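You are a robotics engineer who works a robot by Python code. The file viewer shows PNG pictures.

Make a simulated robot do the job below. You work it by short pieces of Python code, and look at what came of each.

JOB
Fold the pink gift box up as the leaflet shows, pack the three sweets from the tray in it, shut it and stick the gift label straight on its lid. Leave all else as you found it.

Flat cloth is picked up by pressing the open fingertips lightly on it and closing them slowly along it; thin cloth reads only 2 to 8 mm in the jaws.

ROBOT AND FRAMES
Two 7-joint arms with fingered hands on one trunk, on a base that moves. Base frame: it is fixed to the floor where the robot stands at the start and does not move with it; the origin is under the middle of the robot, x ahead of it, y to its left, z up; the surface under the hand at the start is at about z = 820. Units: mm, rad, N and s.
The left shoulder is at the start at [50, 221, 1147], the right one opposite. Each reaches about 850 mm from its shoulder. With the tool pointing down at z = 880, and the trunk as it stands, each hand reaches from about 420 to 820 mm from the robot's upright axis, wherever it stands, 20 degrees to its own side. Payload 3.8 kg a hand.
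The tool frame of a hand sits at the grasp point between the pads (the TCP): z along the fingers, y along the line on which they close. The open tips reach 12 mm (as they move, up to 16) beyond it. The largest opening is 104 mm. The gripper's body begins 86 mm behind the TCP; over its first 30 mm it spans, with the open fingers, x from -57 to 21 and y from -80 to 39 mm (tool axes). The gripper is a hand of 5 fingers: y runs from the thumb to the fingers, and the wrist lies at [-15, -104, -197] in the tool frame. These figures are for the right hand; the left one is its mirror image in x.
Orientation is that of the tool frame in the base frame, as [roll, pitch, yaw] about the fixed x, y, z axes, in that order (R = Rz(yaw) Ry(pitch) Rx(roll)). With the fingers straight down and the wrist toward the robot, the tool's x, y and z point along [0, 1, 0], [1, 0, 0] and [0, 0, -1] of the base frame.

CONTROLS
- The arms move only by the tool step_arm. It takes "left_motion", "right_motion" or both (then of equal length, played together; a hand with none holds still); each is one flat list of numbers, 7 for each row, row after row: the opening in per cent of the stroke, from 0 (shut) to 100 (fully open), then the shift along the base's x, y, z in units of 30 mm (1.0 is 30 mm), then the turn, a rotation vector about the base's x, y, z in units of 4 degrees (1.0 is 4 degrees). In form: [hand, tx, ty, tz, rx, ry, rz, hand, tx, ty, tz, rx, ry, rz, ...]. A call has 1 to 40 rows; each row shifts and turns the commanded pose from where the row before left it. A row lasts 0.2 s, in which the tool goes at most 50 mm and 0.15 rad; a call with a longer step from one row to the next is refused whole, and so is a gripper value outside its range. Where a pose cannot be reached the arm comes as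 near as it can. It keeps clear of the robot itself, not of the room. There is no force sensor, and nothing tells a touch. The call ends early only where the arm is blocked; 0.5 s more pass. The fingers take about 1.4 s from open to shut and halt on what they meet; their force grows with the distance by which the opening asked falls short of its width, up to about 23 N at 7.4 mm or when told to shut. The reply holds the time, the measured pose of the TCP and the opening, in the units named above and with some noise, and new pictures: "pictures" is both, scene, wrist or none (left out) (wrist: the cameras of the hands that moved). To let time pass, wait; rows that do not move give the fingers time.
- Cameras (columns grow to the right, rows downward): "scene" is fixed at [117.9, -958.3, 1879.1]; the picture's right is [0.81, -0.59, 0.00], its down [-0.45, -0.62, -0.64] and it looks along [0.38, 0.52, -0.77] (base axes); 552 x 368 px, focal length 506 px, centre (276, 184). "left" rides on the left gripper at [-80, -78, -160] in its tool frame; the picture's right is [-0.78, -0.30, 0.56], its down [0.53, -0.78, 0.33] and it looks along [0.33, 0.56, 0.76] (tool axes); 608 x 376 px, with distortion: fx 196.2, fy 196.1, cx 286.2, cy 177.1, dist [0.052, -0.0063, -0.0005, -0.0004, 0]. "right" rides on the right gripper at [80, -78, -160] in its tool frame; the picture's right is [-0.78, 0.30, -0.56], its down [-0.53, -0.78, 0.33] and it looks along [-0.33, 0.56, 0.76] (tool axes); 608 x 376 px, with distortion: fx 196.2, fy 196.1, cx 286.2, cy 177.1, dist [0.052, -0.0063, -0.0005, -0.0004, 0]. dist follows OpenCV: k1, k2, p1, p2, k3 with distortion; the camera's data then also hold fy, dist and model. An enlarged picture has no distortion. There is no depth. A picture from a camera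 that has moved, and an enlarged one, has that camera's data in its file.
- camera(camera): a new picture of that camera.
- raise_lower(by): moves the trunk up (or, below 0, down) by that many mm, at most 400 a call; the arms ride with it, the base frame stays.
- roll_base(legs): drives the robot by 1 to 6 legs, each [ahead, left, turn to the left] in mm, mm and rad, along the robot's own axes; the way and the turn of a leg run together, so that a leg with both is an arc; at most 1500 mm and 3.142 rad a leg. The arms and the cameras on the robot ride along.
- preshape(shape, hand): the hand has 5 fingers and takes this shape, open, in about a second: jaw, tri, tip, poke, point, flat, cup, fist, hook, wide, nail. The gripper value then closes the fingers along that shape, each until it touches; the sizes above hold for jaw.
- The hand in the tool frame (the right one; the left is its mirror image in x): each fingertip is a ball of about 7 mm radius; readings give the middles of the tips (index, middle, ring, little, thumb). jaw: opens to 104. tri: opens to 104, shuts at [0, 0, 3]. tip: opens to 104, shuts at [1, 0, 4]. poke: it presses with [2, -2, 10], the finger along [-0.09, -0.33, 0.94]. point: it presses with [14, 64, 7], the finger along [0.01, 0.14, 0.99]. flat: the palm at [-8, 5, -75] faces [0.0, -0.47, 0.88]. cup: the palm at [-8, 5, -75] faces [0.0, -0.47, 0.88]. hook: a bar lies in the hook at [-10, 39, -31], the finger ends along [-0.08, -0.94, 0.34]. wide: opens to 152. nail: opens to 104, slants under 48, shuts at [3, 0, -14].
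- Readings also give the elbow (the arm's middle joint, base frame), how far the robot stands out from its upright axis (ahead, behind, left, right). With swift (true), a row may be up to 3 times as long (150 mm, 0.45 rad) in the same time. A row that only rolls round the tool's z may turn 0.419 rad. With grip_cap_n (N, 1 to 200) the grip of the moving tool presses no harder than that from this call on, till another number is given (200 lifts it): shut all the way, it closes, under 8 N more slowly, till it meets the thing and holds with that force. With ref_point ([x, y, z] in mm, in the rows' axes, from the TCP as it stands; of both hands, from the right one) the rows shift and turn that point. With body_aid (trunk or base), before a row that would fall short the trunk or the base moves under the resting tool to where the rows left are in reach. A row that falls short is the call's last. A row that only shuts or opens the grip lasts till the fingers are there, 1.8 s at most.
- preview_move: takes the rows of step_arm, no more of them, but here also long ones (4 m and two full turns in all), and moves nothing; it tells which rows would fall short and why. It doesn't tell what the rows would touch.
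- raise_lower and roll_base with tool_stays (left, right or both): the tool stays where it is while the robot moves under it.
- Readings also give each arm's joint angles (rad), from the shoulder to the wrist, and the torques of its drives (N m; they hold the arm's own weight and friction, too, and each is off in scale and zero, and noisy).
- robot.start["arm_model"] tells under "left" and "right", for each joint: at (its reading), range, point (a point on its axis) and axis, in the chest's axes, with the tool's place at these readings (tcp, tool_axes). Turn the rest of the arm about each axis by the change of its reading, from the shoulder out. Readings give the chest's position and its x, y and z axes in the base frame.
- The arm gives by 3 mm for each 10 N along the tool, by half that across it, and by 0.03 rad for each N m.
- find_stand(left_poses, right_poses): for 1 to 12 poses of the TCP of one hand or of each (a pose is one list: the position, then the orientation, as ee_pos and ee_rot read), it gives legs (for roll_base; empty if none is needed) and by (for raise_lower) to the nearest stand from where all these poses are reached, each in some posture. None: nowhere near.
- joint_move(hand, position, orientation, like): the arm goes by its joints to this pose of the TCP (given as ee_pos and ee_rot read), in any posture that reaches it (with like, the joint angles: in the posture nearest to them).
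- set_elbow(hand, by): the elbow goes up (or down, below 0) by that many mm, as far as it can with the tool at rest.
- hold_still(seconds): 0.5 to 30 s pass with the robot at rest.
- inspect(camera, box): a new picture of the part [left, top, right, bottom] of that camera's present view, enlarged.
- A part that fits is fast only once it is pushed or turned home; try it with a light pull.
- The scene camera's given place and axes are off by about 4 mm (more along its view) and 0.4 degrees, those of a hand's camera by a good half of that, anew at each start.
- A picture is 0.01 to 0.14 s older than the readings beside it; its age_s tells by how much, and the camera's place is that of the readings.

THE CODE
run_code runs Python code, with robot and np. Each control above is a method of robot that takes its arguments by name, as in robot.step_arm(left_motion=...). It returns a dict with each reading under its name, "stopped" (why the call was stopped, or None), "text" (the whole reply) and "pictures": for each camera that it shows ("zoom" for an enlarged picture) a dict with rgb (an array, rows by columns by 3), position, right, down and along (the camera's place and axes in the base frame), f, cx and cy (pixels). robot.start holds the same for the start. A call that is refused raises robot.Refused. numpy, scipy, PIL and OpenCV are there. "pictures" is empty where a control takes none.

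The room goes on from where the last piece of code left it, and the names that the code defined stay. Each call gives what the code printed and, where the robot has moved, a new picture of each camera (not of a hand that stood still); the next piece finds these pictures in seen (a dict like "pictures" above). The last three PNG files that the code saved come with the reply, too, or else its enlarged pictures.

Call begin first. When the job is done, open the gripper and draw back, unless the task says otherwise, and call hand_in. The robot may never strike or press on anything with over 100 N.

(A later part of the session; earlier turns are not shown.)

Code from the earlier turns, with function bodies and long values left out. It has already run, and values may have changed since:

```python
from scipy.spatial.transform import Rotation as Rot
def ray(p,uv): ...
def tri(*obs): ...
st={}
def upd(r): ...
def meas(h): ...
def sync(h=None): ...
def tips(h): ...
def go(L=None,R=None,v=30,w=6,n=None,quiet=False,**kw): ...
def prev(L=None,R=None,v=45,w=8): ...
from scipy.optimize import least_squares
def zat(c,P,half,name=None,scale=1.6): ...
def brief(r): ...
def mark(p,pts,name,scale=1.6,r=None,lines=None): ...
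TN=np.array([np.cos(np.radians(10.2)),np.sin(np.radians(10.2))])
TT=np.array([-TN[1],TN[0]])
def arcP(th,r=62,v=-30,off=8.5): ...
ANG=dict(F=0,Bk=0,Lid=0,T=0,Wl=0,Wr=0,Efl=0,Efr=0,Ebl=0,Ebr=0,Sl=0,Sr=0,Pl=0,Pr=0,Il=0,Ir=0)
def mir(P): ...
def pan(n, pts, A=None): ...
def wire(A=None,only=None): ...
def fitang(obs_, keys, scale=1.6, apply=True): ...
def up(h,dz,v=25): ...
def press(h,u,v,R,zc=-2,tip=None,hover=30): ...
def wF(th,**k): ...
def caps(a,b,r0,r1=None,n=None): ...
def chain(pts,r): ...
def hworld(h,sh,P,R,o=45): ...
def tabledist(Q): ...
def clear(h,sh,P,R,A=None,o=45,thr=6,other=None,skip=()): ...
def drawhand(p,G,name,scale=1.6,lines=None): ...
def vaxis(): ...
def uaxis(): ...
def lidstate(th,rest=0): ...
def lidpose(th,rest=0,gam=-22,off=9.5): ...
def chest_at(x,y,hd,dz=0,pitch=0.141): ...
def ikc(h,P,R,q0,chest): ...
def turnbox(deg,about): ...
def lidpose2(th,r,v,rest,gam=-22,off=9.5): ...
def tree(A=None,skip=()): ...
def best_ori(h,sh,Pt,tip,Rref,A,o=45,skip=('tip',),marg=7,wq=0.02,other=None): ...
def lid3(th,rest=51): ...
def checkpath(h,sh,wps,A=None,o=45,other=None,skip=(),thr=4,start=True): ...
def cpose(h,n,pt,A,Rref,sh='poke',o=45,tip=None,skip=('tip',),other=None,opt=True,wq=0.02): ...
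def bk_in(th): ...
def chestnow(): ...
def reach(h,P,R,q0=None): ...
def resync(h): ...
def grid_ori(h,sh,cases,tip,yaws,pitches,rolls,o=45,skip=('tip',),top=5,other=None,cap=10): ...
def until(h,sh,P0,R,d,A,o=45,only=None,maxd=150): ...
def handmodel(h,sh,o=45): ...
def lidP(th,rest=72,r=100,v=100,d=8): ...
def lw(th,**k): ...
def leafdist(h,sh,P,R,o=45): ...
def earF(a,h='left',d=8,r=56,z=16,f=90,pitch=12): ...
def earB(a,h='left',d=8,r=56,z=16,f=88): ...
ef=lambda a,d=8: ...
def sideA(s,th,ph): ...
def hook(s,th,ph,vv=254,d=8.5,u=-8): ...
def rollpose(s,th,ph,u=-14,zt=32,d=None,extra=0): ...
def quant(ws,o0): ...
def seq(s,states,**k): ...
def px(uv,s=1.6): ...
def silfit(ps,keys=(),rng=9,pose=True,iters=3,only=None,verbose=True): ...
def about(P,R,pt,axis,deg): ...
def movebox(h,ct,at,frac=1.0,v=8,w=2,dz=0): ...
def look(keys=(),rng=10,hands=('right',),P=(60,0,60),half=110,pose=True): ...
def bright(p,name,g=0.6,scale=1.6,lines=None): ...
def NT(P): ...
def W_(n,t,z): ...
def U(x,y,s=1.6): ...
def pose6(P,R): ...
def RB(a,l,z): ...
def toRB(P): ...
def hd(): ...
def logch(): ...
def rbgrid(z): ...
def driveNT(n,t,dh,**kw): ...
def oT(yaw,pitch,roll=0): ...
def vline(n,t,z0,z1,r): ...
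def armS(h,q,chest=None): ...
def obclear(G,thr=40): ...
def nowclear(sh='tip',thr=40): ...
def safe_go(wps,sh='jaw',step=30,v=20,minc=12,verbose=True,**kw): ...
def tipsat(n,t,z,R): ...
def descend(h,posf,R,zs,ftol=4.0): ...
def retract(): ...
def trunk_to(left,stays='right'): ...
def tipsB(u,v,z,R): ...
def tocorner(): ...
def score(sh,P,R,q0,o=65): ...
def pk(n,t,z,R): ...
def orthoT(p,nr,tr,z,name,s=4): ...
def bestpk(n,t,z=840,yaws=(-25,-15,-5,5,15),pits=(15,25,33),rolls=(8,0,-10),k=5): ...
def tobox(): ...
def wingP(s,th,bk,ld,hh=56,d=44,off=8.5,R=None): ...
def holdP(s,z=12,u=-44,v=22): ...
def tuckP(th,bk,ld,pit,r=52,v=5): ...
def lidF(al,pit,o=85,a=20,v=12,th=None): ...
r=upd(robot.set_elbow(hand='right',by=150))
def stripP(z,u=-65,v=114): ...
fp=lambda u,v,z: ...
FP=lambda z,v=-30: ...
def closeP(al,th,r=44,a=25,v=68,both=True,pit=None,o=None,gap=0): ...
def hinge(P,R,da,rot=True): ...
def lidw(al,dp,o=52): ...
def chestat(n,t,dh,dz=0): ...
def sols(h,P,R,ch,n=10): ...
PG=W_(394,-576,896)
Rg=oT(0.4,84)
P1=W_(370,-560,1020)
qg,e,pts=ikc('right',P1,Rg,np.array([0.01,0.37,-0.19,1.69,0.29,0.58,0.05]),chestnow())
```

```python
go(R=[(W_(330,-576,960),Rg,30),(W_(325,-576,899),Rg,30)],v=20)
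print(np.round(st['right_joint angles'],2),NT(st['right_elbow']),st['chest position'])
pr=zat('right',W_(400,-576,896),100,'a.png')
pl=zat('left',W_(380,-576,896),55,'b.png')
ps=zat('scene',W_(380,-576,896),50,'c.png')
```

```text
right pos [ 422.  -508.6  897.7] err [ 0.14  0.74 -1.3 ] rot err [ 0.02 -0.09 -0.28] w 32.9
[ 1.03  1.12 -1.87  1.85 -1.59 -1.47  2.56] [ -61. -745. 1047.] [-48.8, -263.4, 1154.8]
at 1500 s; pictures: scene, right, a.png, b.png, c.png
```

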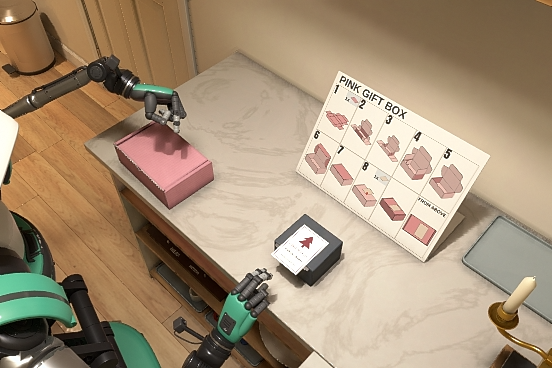

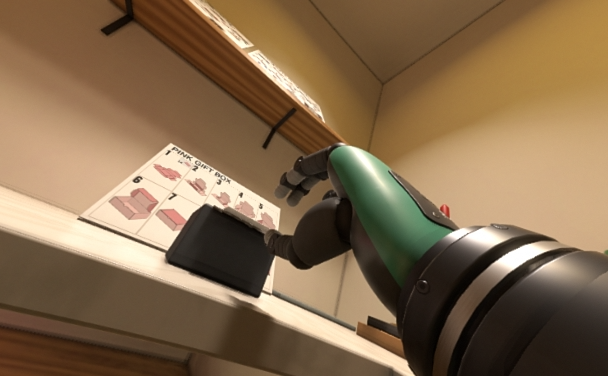

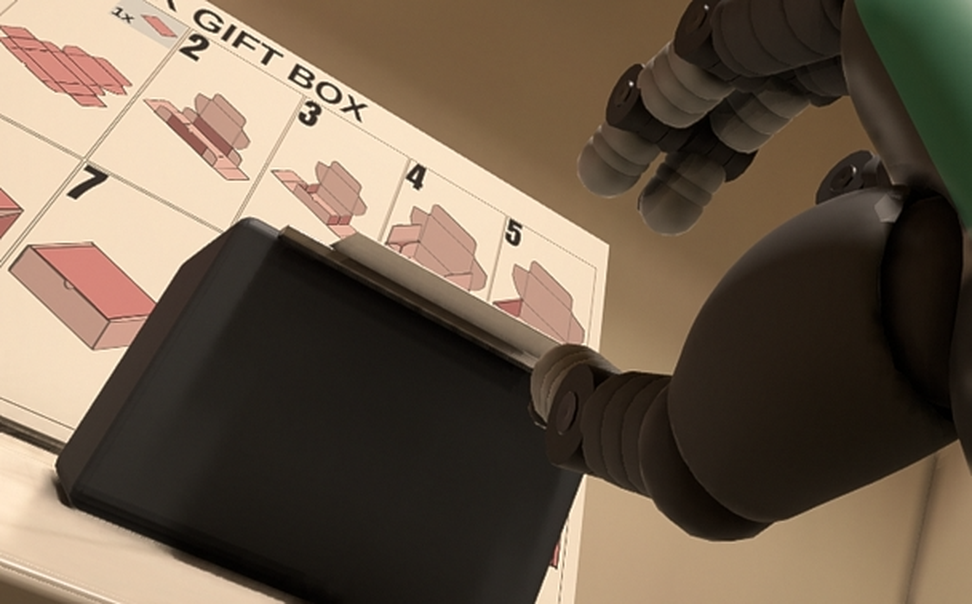

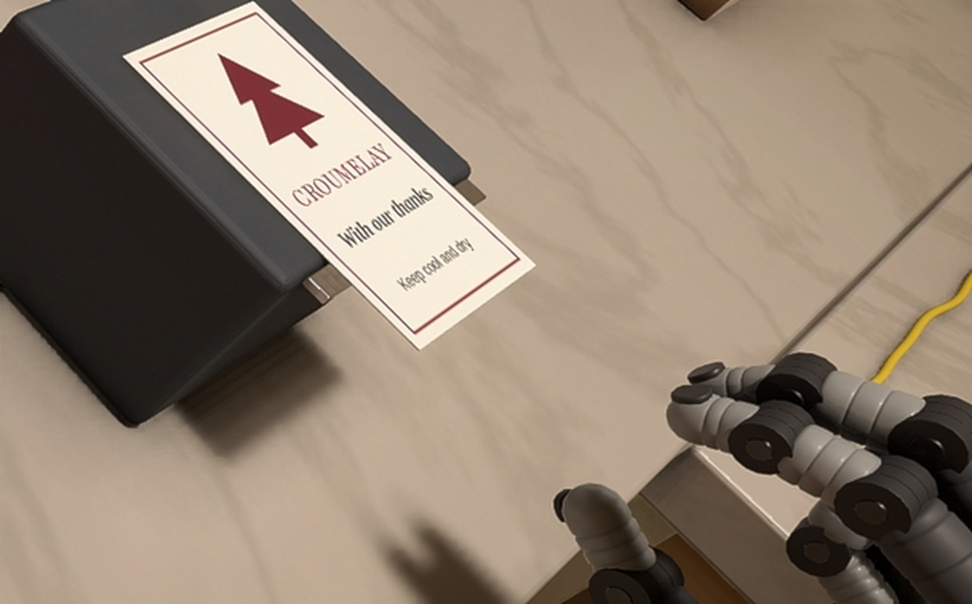

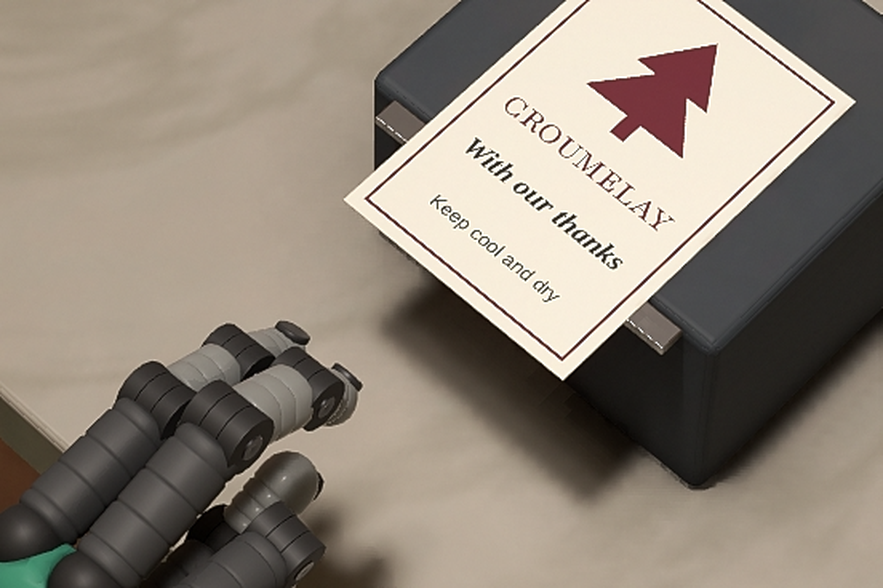

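```python
def ntz(X): X=np.asarray(X); return np.round(np.stack([X[...,:2]@TN[:2],X[...,:2]@TT[:2],X[...,2]],-1),1)
for k,a,b in [('thumb',(287,483),(597,515)),('NL',(344,200),(419,350)),('NR',(563,381),(535,265)),('FR',(856,101),(254,1)),('barL',(376,120),(324,304)),('barR',(665,353),(486,197))]:
    X,e=tri((ps,U(*a)),(pl,U(*b))); print(k,ntz(X),e)
print(ntz(tips('right')))
print('thumb r+l',ntz(tri((pr,U(563,378)),(pl,U(597,515)))[0]),'index',ntz(tri((pr,U(610,165)),(pl,U(695,417)))[0]), 'NL',tri((pr,U(357,233)),(pl,U(419,350)))[1],ntz(tri((pr,U(357,233)),(pl,U(419,350)))[0]))
go(R=[(None,None,0)],quiet=True,grip_cap_n=8); upd(robot.hold_still(seconds=0.5)); print(st['right_fingertips'],st['right_gripper_width'])
pl=zat('left',W_(350,-576,896),45,'b.png'); pr=zat('right',W_(330,-576,896),60,'a.png')
go(R=[(None,None,22)],quiet=True); print(st['right_fingertips'])
```

```text
thumb [ 322.9 -575.5  872.4] [1.8, 1.8]
NL [ 383.1 -537.7  893.3] [1.3, 1.3]
NR [ 383.3 -613.4  893.3] [1.3, 1.3]
FR [ 496.6 -613.4  893.7] [1.6, 1.6]
barL [ 407.1 -525.7  890.5] [1.7, 1.7]
barR [ 407.3 -626.   891.8] [1.5, 1.5]
[[ 331.7 -566.6  920.6]
 [ 331.8 -584.6  920.9]
 [ 269.8 -600.1  896.8]
 [ 262.8 -611.4  896.1]
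 [ 326.2 -575.4  873.4]]
thumb r+l [ 322.1 -570.6  873.5] index [ 329.4 -565.1  917.6] NL [0.8, 0.8] [ 382.  -535.6  893.1]
[[8.0, 2.8, 4.7], [-9.3, 2.3, 2.9], [-25.1, -6.8, -60.0], [-35.5, -6.9, -66.5], [-0.5, -5.4, 2.5]] 0.0
[[9.2, 18.0, 4.6], [-9.6, 19.2, 3.7], [-25.4, -7.3, -56.2], [-37.1, -8.5, -61.9], [0.3, -18.9, 2.5]]
at 1504 s; pictures: scene, right, b.png, a.png
```

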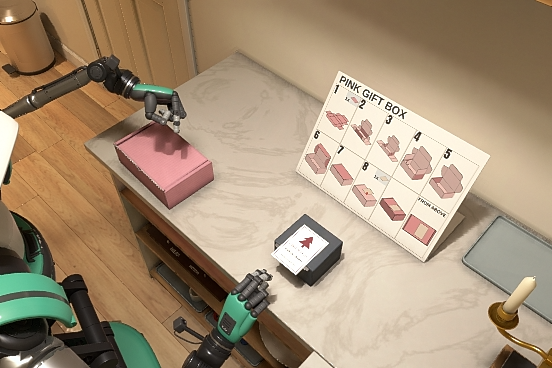

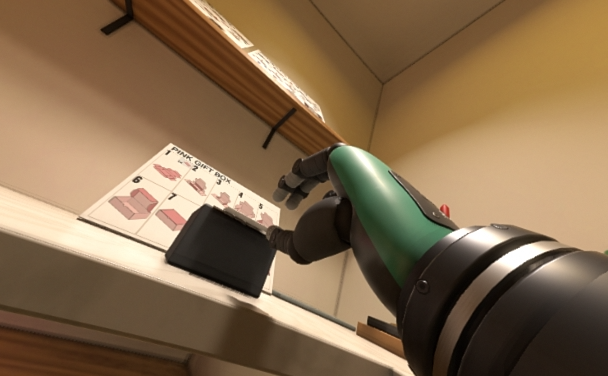

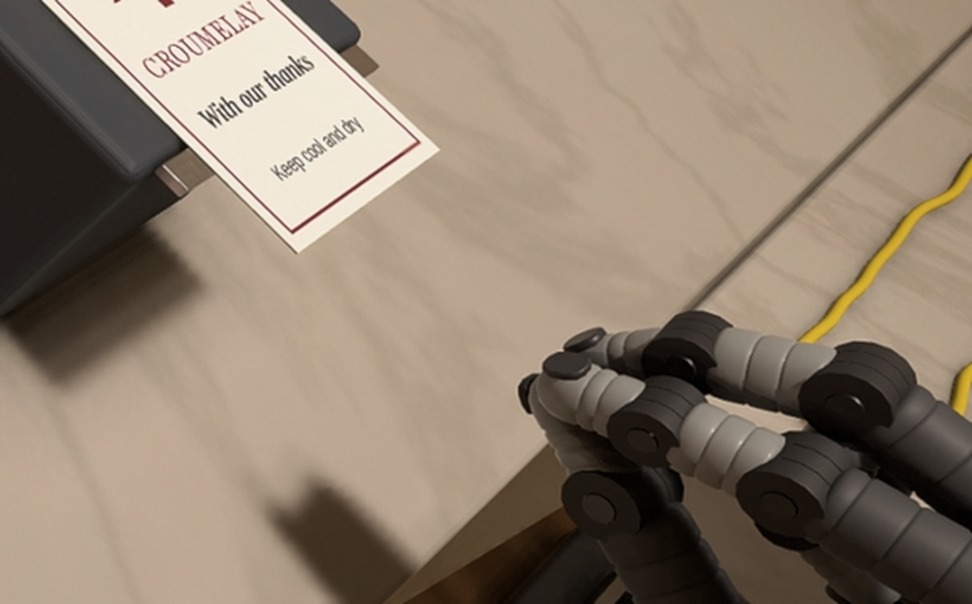

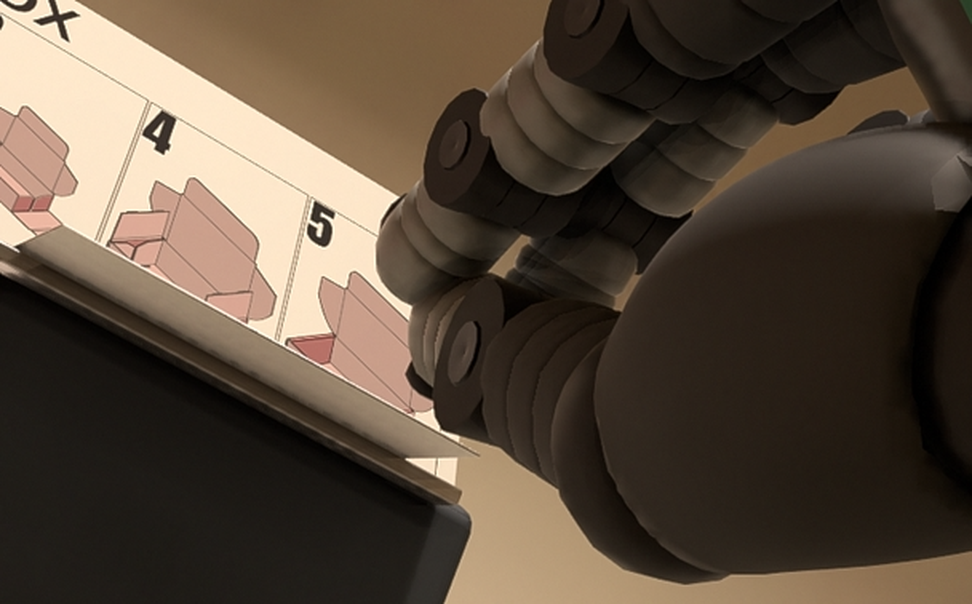

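```python
Rg=oT(0.4,88)
PG=W_(390.5,-576,896)
print(clear('right','tri',PG-[0,0,3],Rg,o=22,thr=30))
prev(R=[(W_(340,-576,896),Rg,22),(PG,Rg,22)])
go(R=[(W_(340,-576,896),Rg,22),(W_(370,-576,896),Rg,22)],v=15,quiet=True)
go(R=[(PG,Rg,22)],v=8)
print(ntz(tips('right'))); print(np.round(st['right_joint angles'],2))
pr=zat('right',W_(393,-576,896),70,'a.png')
pl=zat('left',W_(400,-576,896),45,'b.png')
ps=zat('scene',W_(410,-576,896),46,'c.png')
```

```text
[]
every row is in reach
right fingertips at the last pose, as now bent (base frame): [[489.0, -488.0, 913.0], [493.0, -506.0, 914.0], [436.0, -533.0, 890.0], [432.0, -546.0, 890.0], [489.0, -498.0, 876.0]]
right pos [ 486.  -496.7  895.4] err [-0.33  1.05 -0.6 ] rot err [ 0.1   0.09 -0.1 ] w 22.8
[[ 395.6 -565.7  913.2]
 [ 394.8 -584.5  914.4]
 [ 334.1 -600.6  890.1]
 [ 328.4 -612.3  889.1]
 [ 392.1 -574.1  875.4]]
[ 1.07  0.92 -1.83  1.6  -1.55 -1.46  2.64]
at 1506 s; pictures: scene, right, a.png, b.png, c.png
```

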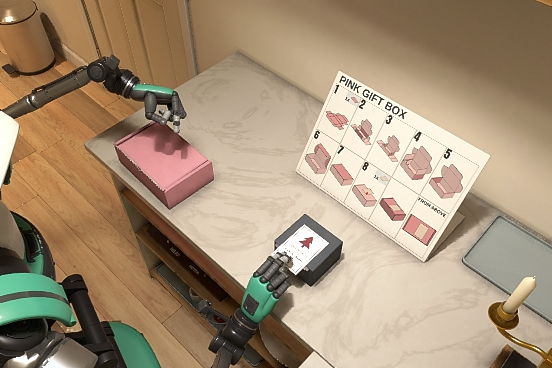

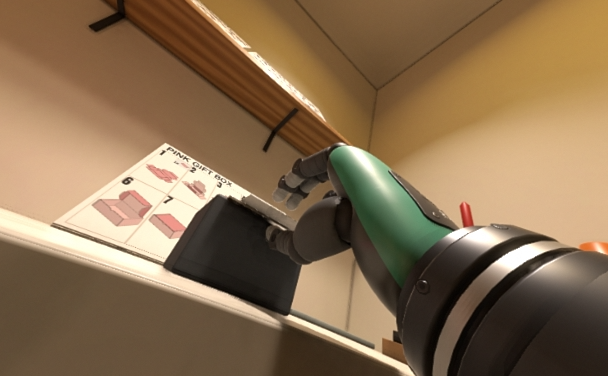

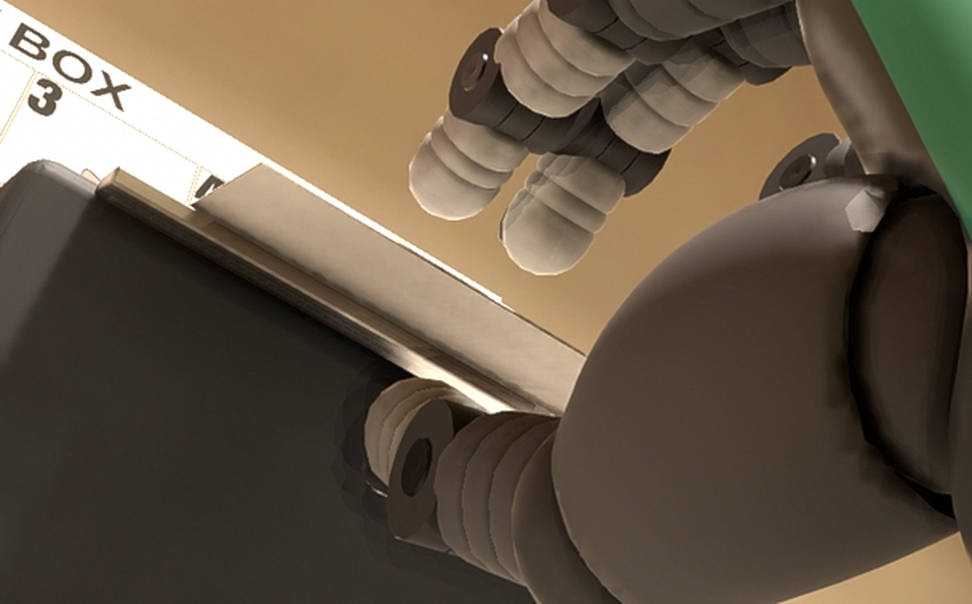

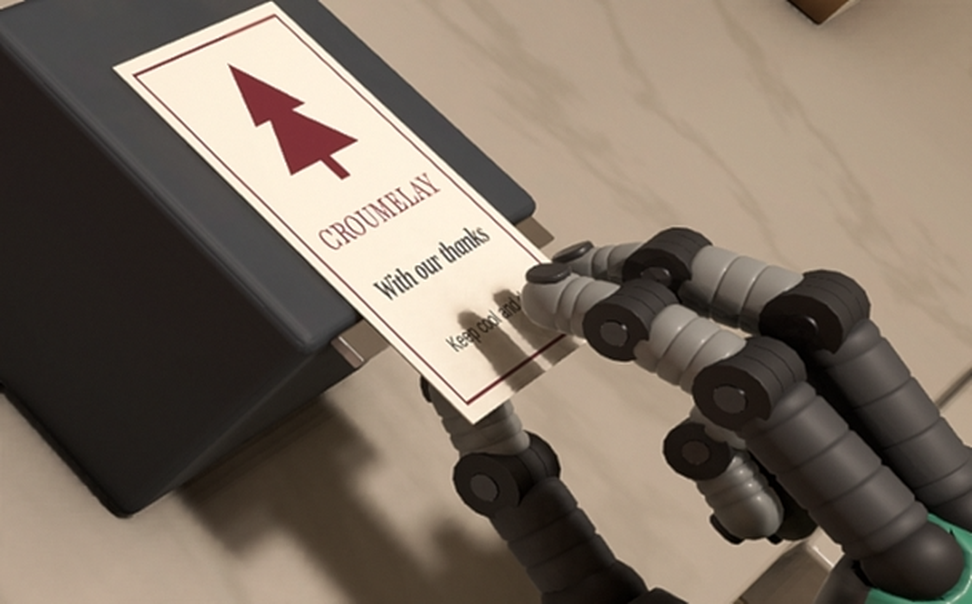

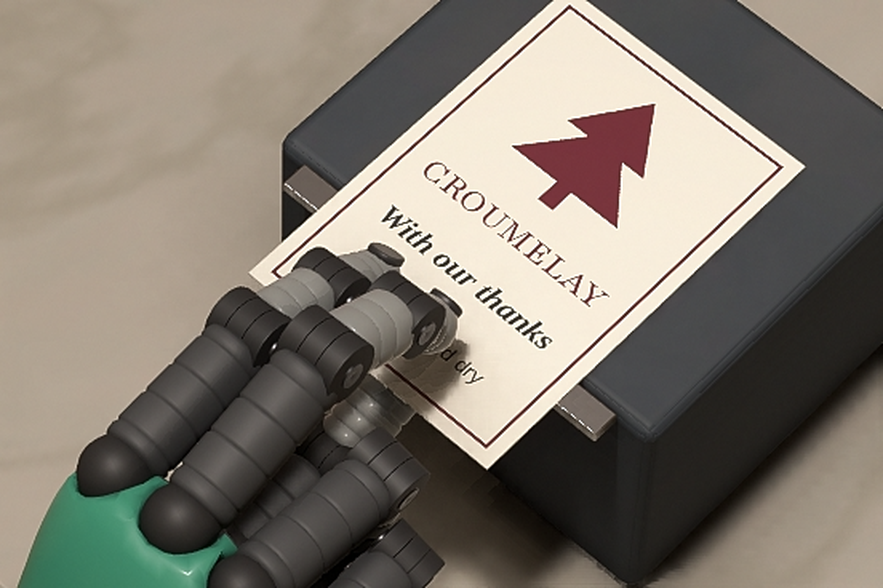

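```python
PG=W_(392.5,-576.5,896.3)
go(R=[(PG,Rg,10)],v=8,quiet=True,grip_cap_n=8)
print(ntz(tips('right')))
go(R=[(None,None,0)],grip_cap_n=8); upd(robot.hold_still(seconds=0.7))
print(st['right_fingertips'],st['right_gripper_width'])
pr=zat('right',W_(393,-576,896),70,'a.png')
pl=zat('left',W_(420,-576,896),50,'b.png')
ps=zat('scene',W_(430,-576,896),46,'c.png')
```

```text
[[ 395.9 -570.1  908.8]
 [ 395.  -586.3  909.3]
 [ 335.4 -603.2  891.1]
 [ 329.7 -614.9  890. ]
 [ 393.9 -577.4  884.1]]
right pos [ 487.9 -499.2  896.6] err [-0.49 -1.32  0.3 ] rot err [ 0.12 -0.02 -0.22] w 0.0
[[10.4, 5.1, 4.0], [-7.8, 6.3, 4.0], [-25.1, -6.8, -62.6], [-36.9, -7.6, -68.8], [0.1, -6.0, 3.1]] 0.0
at 1509 s; pictures: scene, right, a.png, b.png, c.png
```

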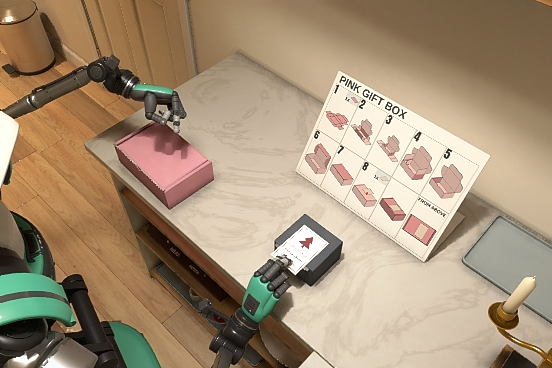

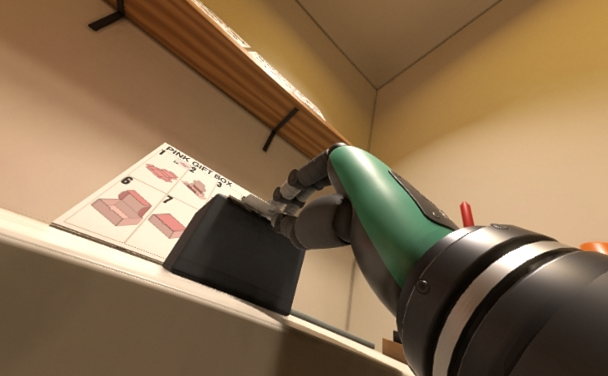

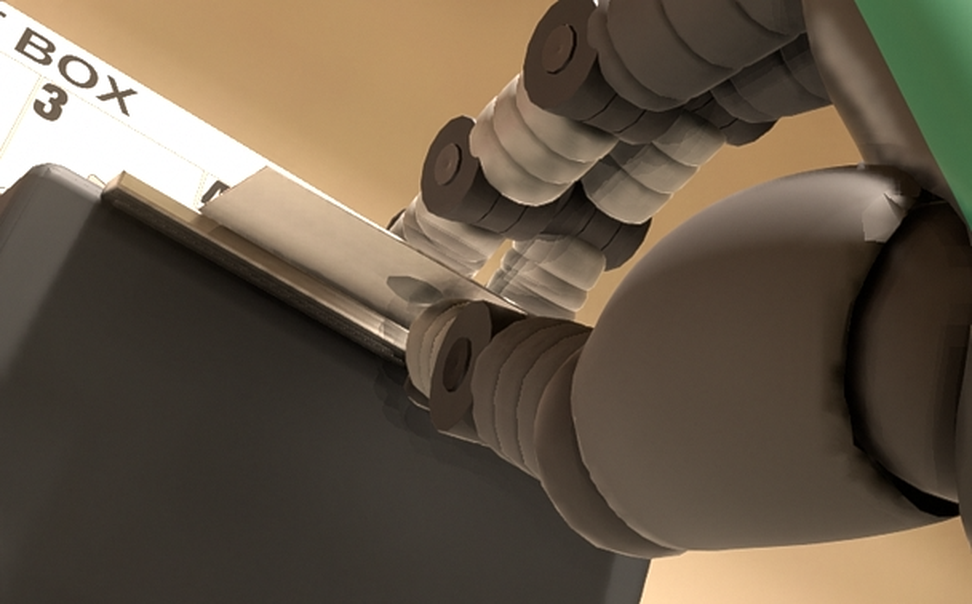

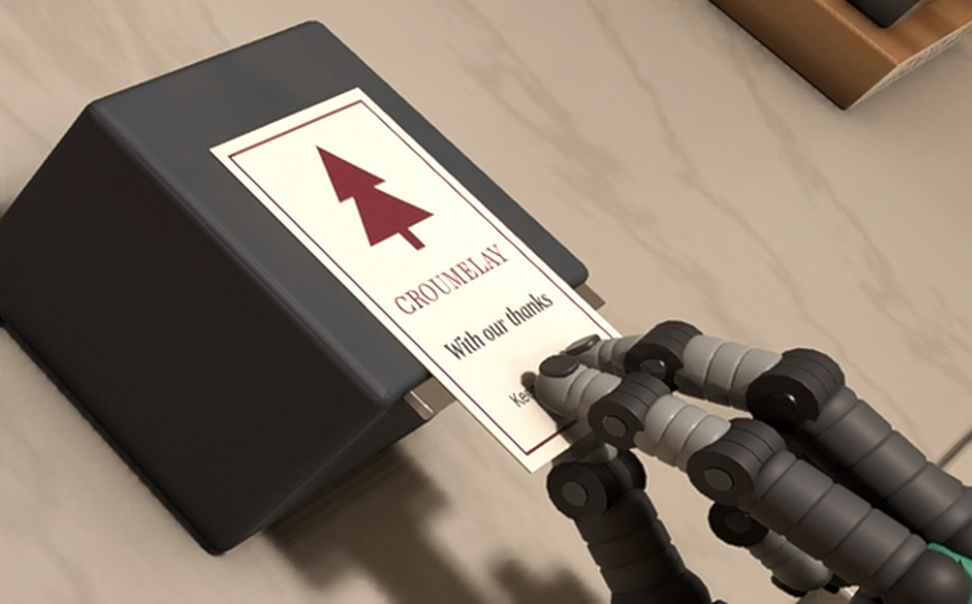

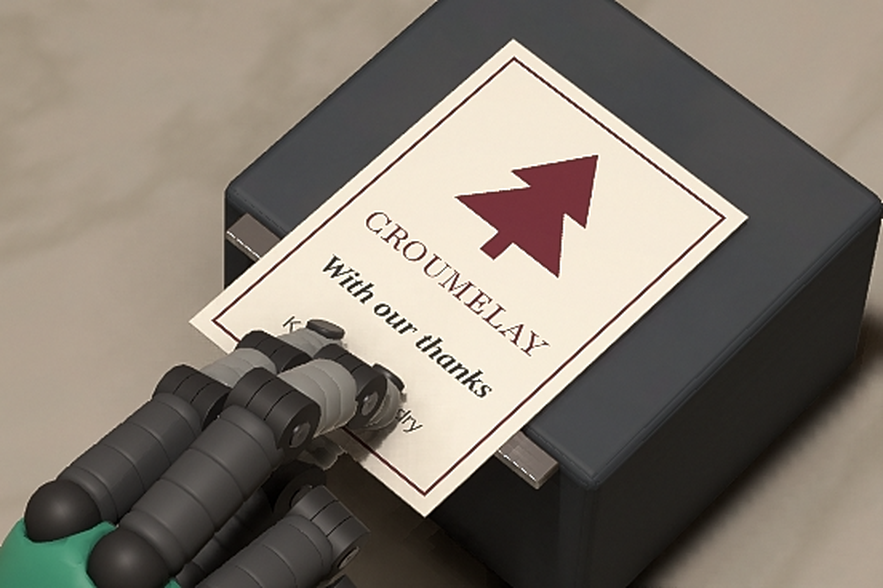

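```python
go(R=[(W_(378,-576.5,902),Rg,0)],v=5)
print(st['right_fingertips'])
pr=zat('right',W_(400,-576,896),80,'a.png')
pl=zat('left',W_(420,-576,896),50,'b.png')
ps=zat('scene',W_(430,-576,896),46,'c.png')
```

```text
right pos [ 474.5 -500.   902.1] err [0.38 0.45 0.1 ] rot err [ 0.06 -0.03 -0.22] w 0.0
[[10.4, 5.1, 4.0], [-7.8, 6.3, 4.0], [-24.9, -3.7, -65.6], [-36.2, -5.5, -71.3], [0.1, -6.0, 3.1]]
at 1510 s; pictures: scene, right, a.png, b.png, c.png
```

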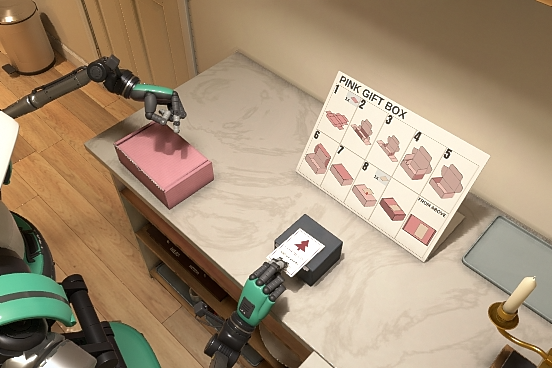

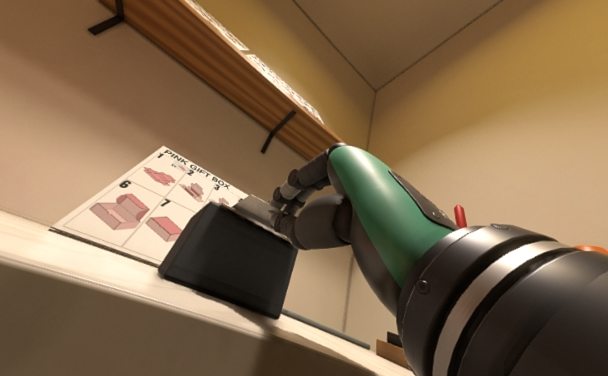

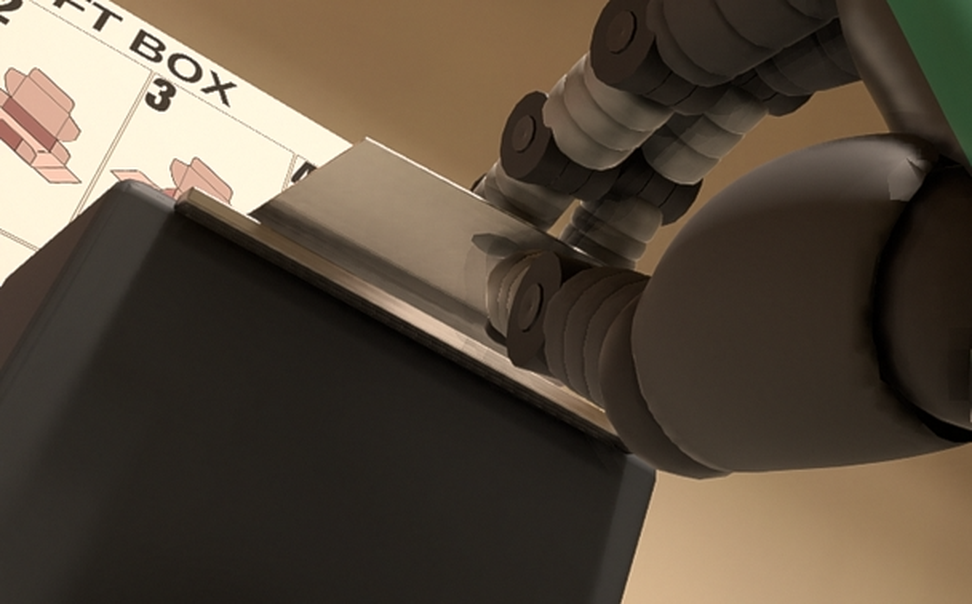

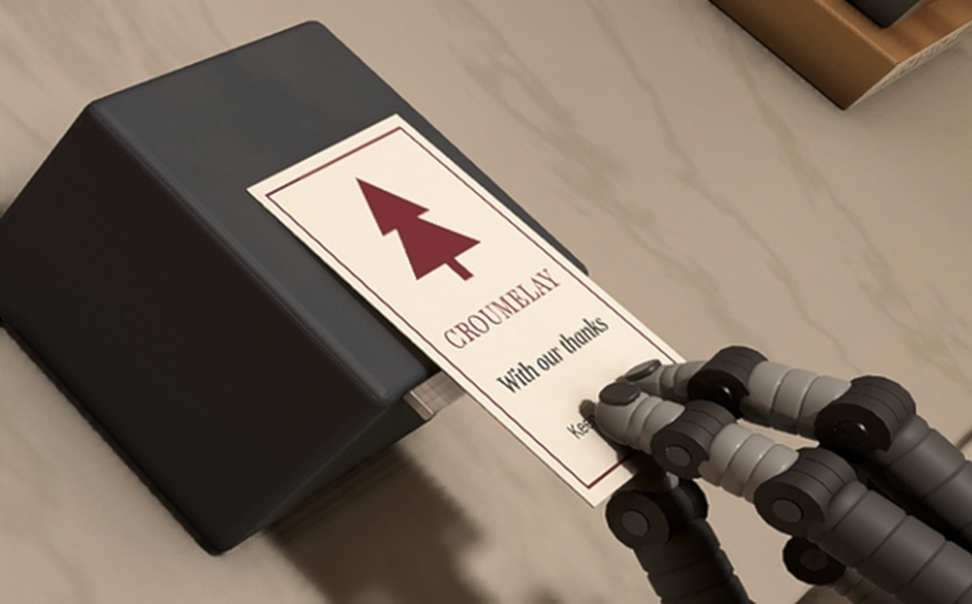

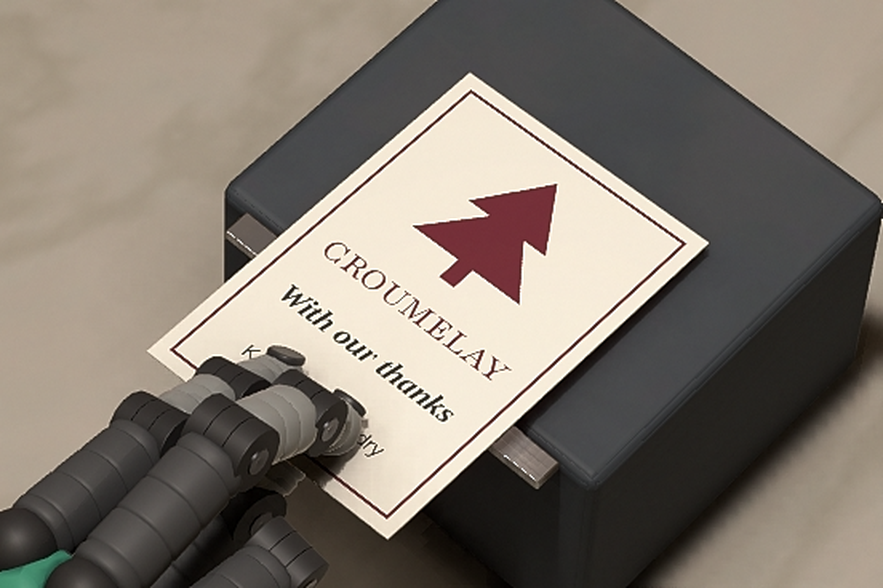

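```python
go(R=[(W_(360,-576.5,925),Rg,0),(W_(350,-560,985),Rg,0)],v=12)
print(st['right_fingertips'])
C=W_(400,-560,985)
pr=zat('right',C,90,'a.png')
pl=zat('left',C,60,'b.png')
ps=zat('scene',C,55,'c.png')
```

```text
right pos [ 443.1 -488.2  984.1] err [-0.54  0.97 -0.9 ] rot err [ 0.09  0.15 -0.22] w 0.0
[[10.2, 3.8, 3.9], [-7.8, 6.3, 4.0], [-24.9, -3.7, -65.6], [-36.2, -5.5, -71.3], [0.1, -6.0, 3.1]]
at 1512 s; pictures: scene, right, a.png, b.png, c.png
```

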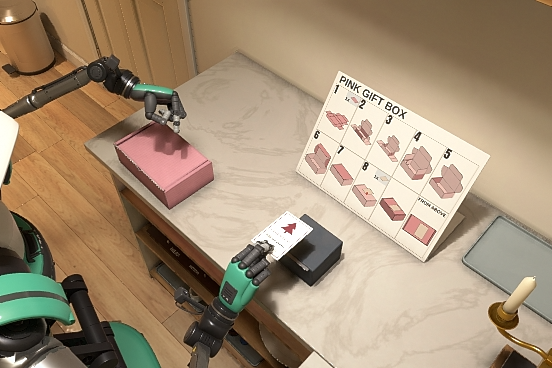

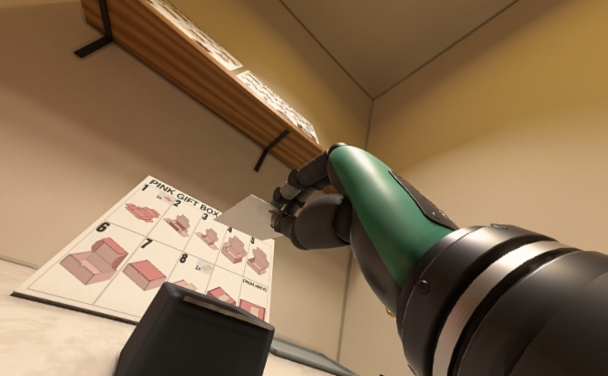

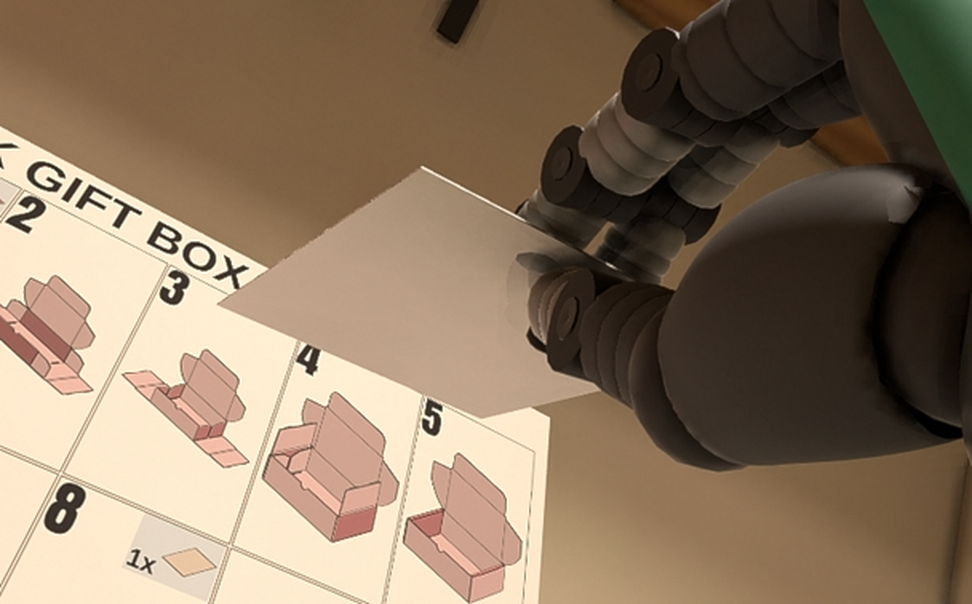

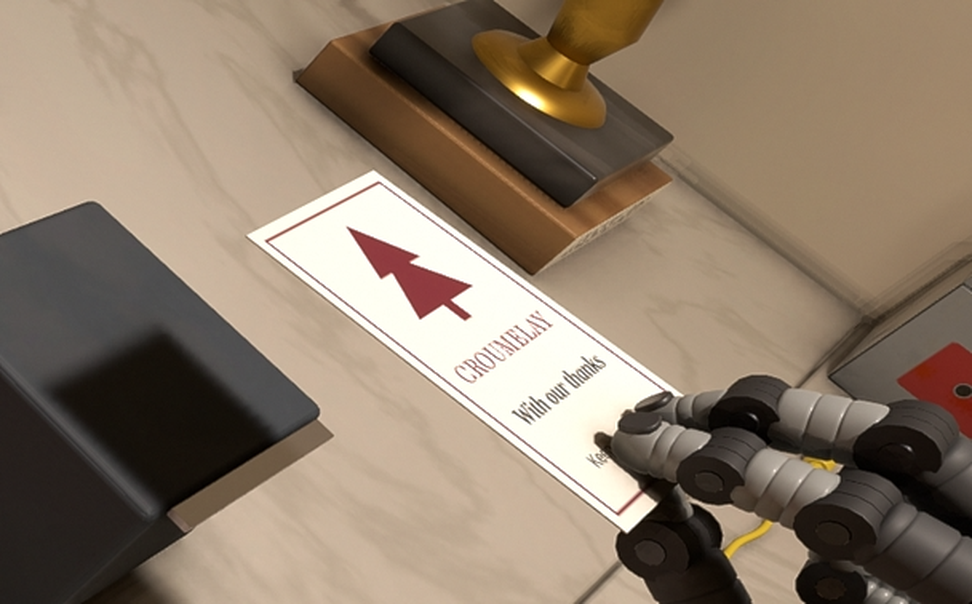

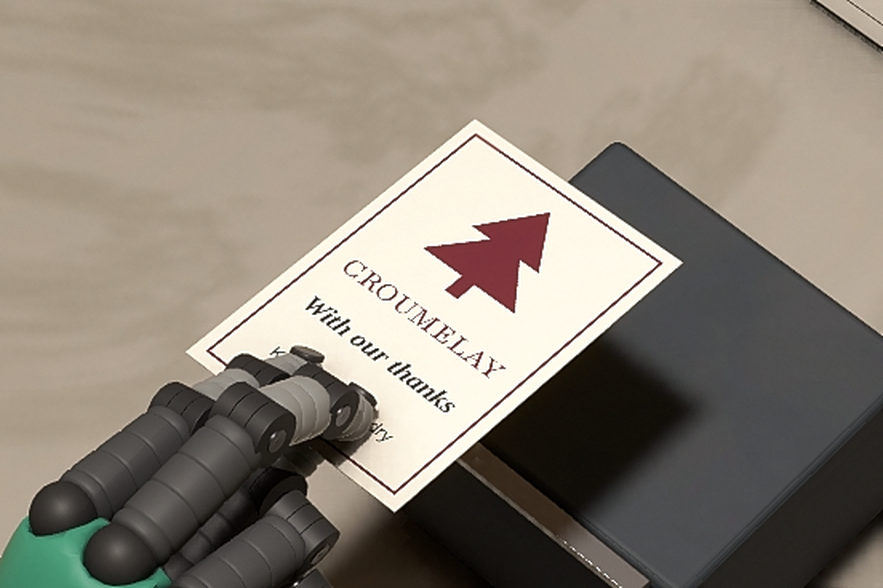

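```python
LW,LL=76.0,113.5
LM={'FL':(LL/2,LW/2,0),'FR':(LL/2,-LW/2,0),'NL':(-LL/2,LW/2,0),'NR':(-LL/2,-LW/2,0)}
def fitlabel(obs,x0):
    def f(x):
        R=Rot.from_euler('xyz',x[3:],degrees=True); out=[]
        for p,k,uv in obs:
            X=x[:3]+R.apply(LM[k]); c,v=ray(p,uv); v=v/np.linalg.norm(v); d=X-c; out.append(d-v*(d@v))
        return np.concatenate(out)
    s=least_squares(f,x0); print('res',np.round(np.linalg.norm(s.fun.reshape(-1,3),axis=1),1)); return s.x
obs=[(ps,'FL',U(475,120)),(ps,'FR',U(682,263)),(ps,'NR',U(395,513)),(ps,'NL',U(186,354)),
     (pl,'FL',U(246,236)),(pl,'FR',U(374,170)),(pl,'NL',U(627,534)),
     (pr,'FL',U(218,304)),(pr,'FR',U(484,418)),(pr,'NL',U(422,167))]
for sub in (obs,obs[:7],obs[4:],obs[:4]+obs[7:]):
    x=fitlabel(sub,np.r_[C,0,0,10]); P,R=meas('right'); RL=Rot.from_euler('xyz',x[3:],degrees=True)
    print(np.round(x,1),'in tool',np.round(R.inv().apply(x[:3]-P),1),np.round((R.inv()*RL).as_matrix().T,3).tolist())
for k,v in handmodel('right','tri',0).items(): print(k,np.round(v[[0,-1]],0).tolist(),len(v))
print(np.round(handmodel('right','tri',0)['thumb'],0))
```

```text
res [1.6 1.2 0.9 1.2 1.6 2.  1.5 0.7 1.5 1.4]
[ 490.1 -478.2  978.6   -4.     3.7   10.8] in tool [ 1.3 -3.7 48.2] [[0.007, -0.027, 1.0], [0.997, -0.072, -0.008], [0.072, 0.997, 0.027]]
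res [1.4 1.  0.8 1.  1.2 1.7 1.5]
[ 490.  -479.2  978.9   -4.3    4.    10.6] in tool [ 0.4 -3.4 47.9] [[0.004, -0.032, 0.999], [0.997, -0.077, -0.007], [0.078, 0.996, 0.032]]
res [0.6 0.7 0.8 0.5 1.1 0.9]
[ 488.4 -477.2  978.4   -3.8    3.5   10.7] in tool [ 2.6 -4.  46.7] [[0.005, -0.024, 1.0], [0.998, -0.068, -0.007], [0.068, 0.997, 0.023]]
res [1.  0.6 0.3 0.6 0.5 1.  0.9]
[ 491.5 -477.8  978.3   -3.7    3.5   10.7] in tool [ 1.5 -4.  49.6] [[0.006, -0.023, 1.0], [0.998, -0.067, -0.007], [0.068, 0.997, 0.023]]
palm [[6.0, 22.0, -86.0, 17.0], [-29.0, -52.0, -140.0, 22.0]] 48
wrist [[-15.0, -62.0, -148.0, 36.0], [-15.0, -143.0, -236.0, 42.0]] 16
cam [[82.0, -81.0, -164.0, 23.0], [10.0, -90.0, -180.0, 8.0]] 11
Traceback (most recent call last):
  File "code261", line 17, in <module>
    print(np.round(handmodel('right','tri',0)['thumb'],0))
                   ~~~~~~~~~~~~~~~~~~~~~~~~~~^^^^^^^^^
KeyError: 'thumb'
at 1512 s; pictures: none, as the robot has not moved
```

```python
P,R=meas('right')
X,e=tri((pl,U(650,549)),(pr,U(568,318))); print('IP disc',np.round(R.inv().apply(X-P),1),e)
G=handmodel('right','jaw',0); print(G.keys())
print(np.round(G['thumb'],0).tolist()); print(np.round(G['ttip'],0).tolist())
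x=fitlabel(obs,np.r_[C,0,0,10]); RL=Rot.from_euler('xyz',x[3:],degrees=True)
Lp,LR=R.inv().apply(x[:3]-P),R.inv()*RL
pts=[P+R.apply(s[:3]) for s in G['thumb']]
mark(pl,pts,'b.png'); mark(pr,pts,'a.png')
```

```text
IP disc [ 11.  -17.8 -17.3] [1.0, 1.0]
dict_keys(['palm', 'wrist', 'cam', 'index', 'tip', 'thumb', 'ttip'])
[[5.0, -25.0, -108.0, 17.0], [5.0, -26.0, -99.0, 16.0], [4.0, -27.0, -90.0, 15.0], [4.0, -27.0, -81.0, 14.0], [4.0, -28.0, -72.0, 14.0], [3.0, -29.0, -63.0, 13.0], [3.0, -30.0, -54.0, 12.0], [3.0, -30.0, -54.0, 10.0], [2.0, -27.0, -45.0, 10.0], [2.0, -24.0, -36.0, 10.0], [2.0, -22.0, -28.0, 10.0], [1.0, -19.0, -19.0, 10.0]]
[[1.0, -19.0, -19.0, 8.0], [1.0, -15.0, -12.0, 8.0], [0.0, -11.0, -4.0, 8.0], [0.0, -7.0, 3.0, 8.0]]
res [1.6 1.2 0.9 1.2 1.6 2.  1.5 0.7 1.5 1.4]
at 1512 s; pictures: b.png, a.png
```

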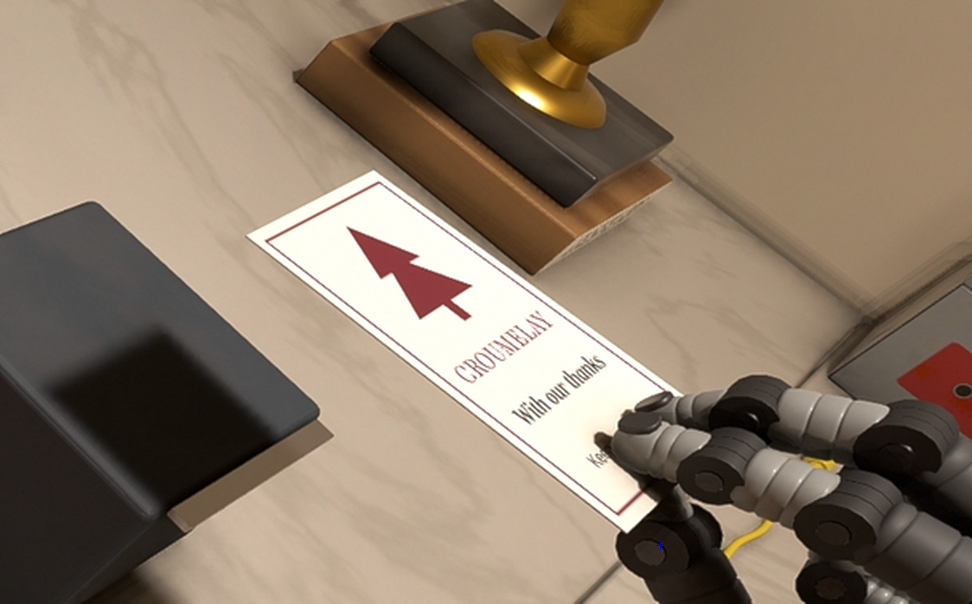

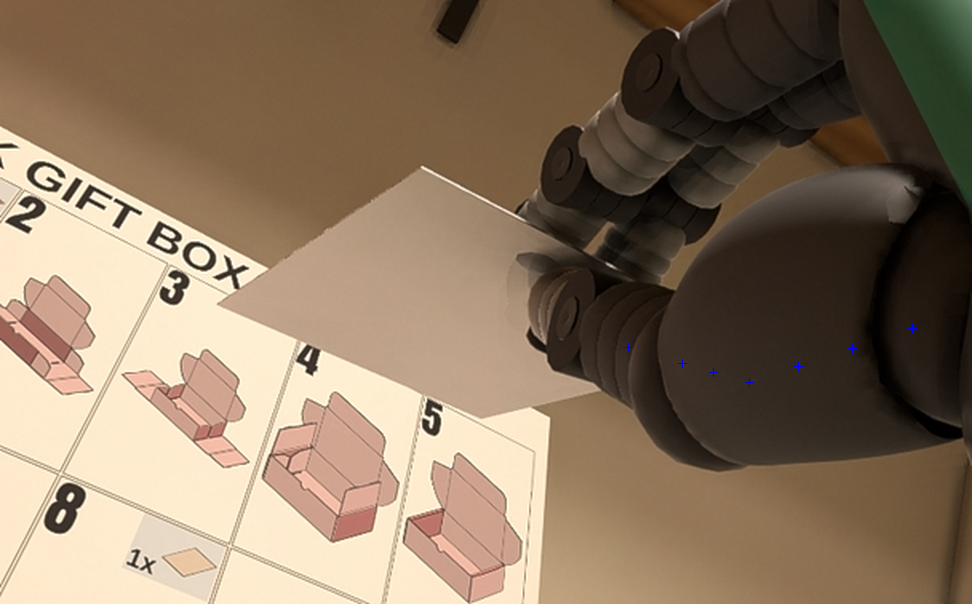

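```python
go(R=[(W_(370,-520,1010),oT(0,74),0)],v=15,w=3,quiet=True)
driveNT(-106,9,-14)
print(st['right_fingertips'],np.round(st['right_joint angles'],2))
print(NT(st['right_ee_pos']),NT(st['left_ee_pos']))
ANG.update(Lid=90.5,T=90,F=90.5,Bk=90.3)
ps=look(keys=(),rng=6,hands=('left',),P=(0,0,60),half=70)
```

```text
['clock: 1516.2', 'trunk travel left (down, up): [-228.0, 229.0]', 'robot x, y, heading: [-106.0, -11.2, -0.067]', 'chest position: [-95.6, -13.8, 1156.5]']
at [-106.    7.] -14.0 stopped None
[[10.2, 3.8, 3.9], [-7.8, 6.3, 4.0], [-24.9, -3.7, -65.6], [-36.2, -5.5, -71.3], [0.5, -6.0, 3.2]] [ 1.25  1.2  -1.72  2.23 -1.15 -1.12  2.19]
[ 370. -268. 1010.] [ 418.   69. 1025.]
fit n 410 med 1.52 shift [-0. -0.] turn 0.03 {} [421.25 -34.92] 7.2
cN 97.4 cT 257.4
at 1517 s; pictures: scene, right, left, a.png, b.png
```

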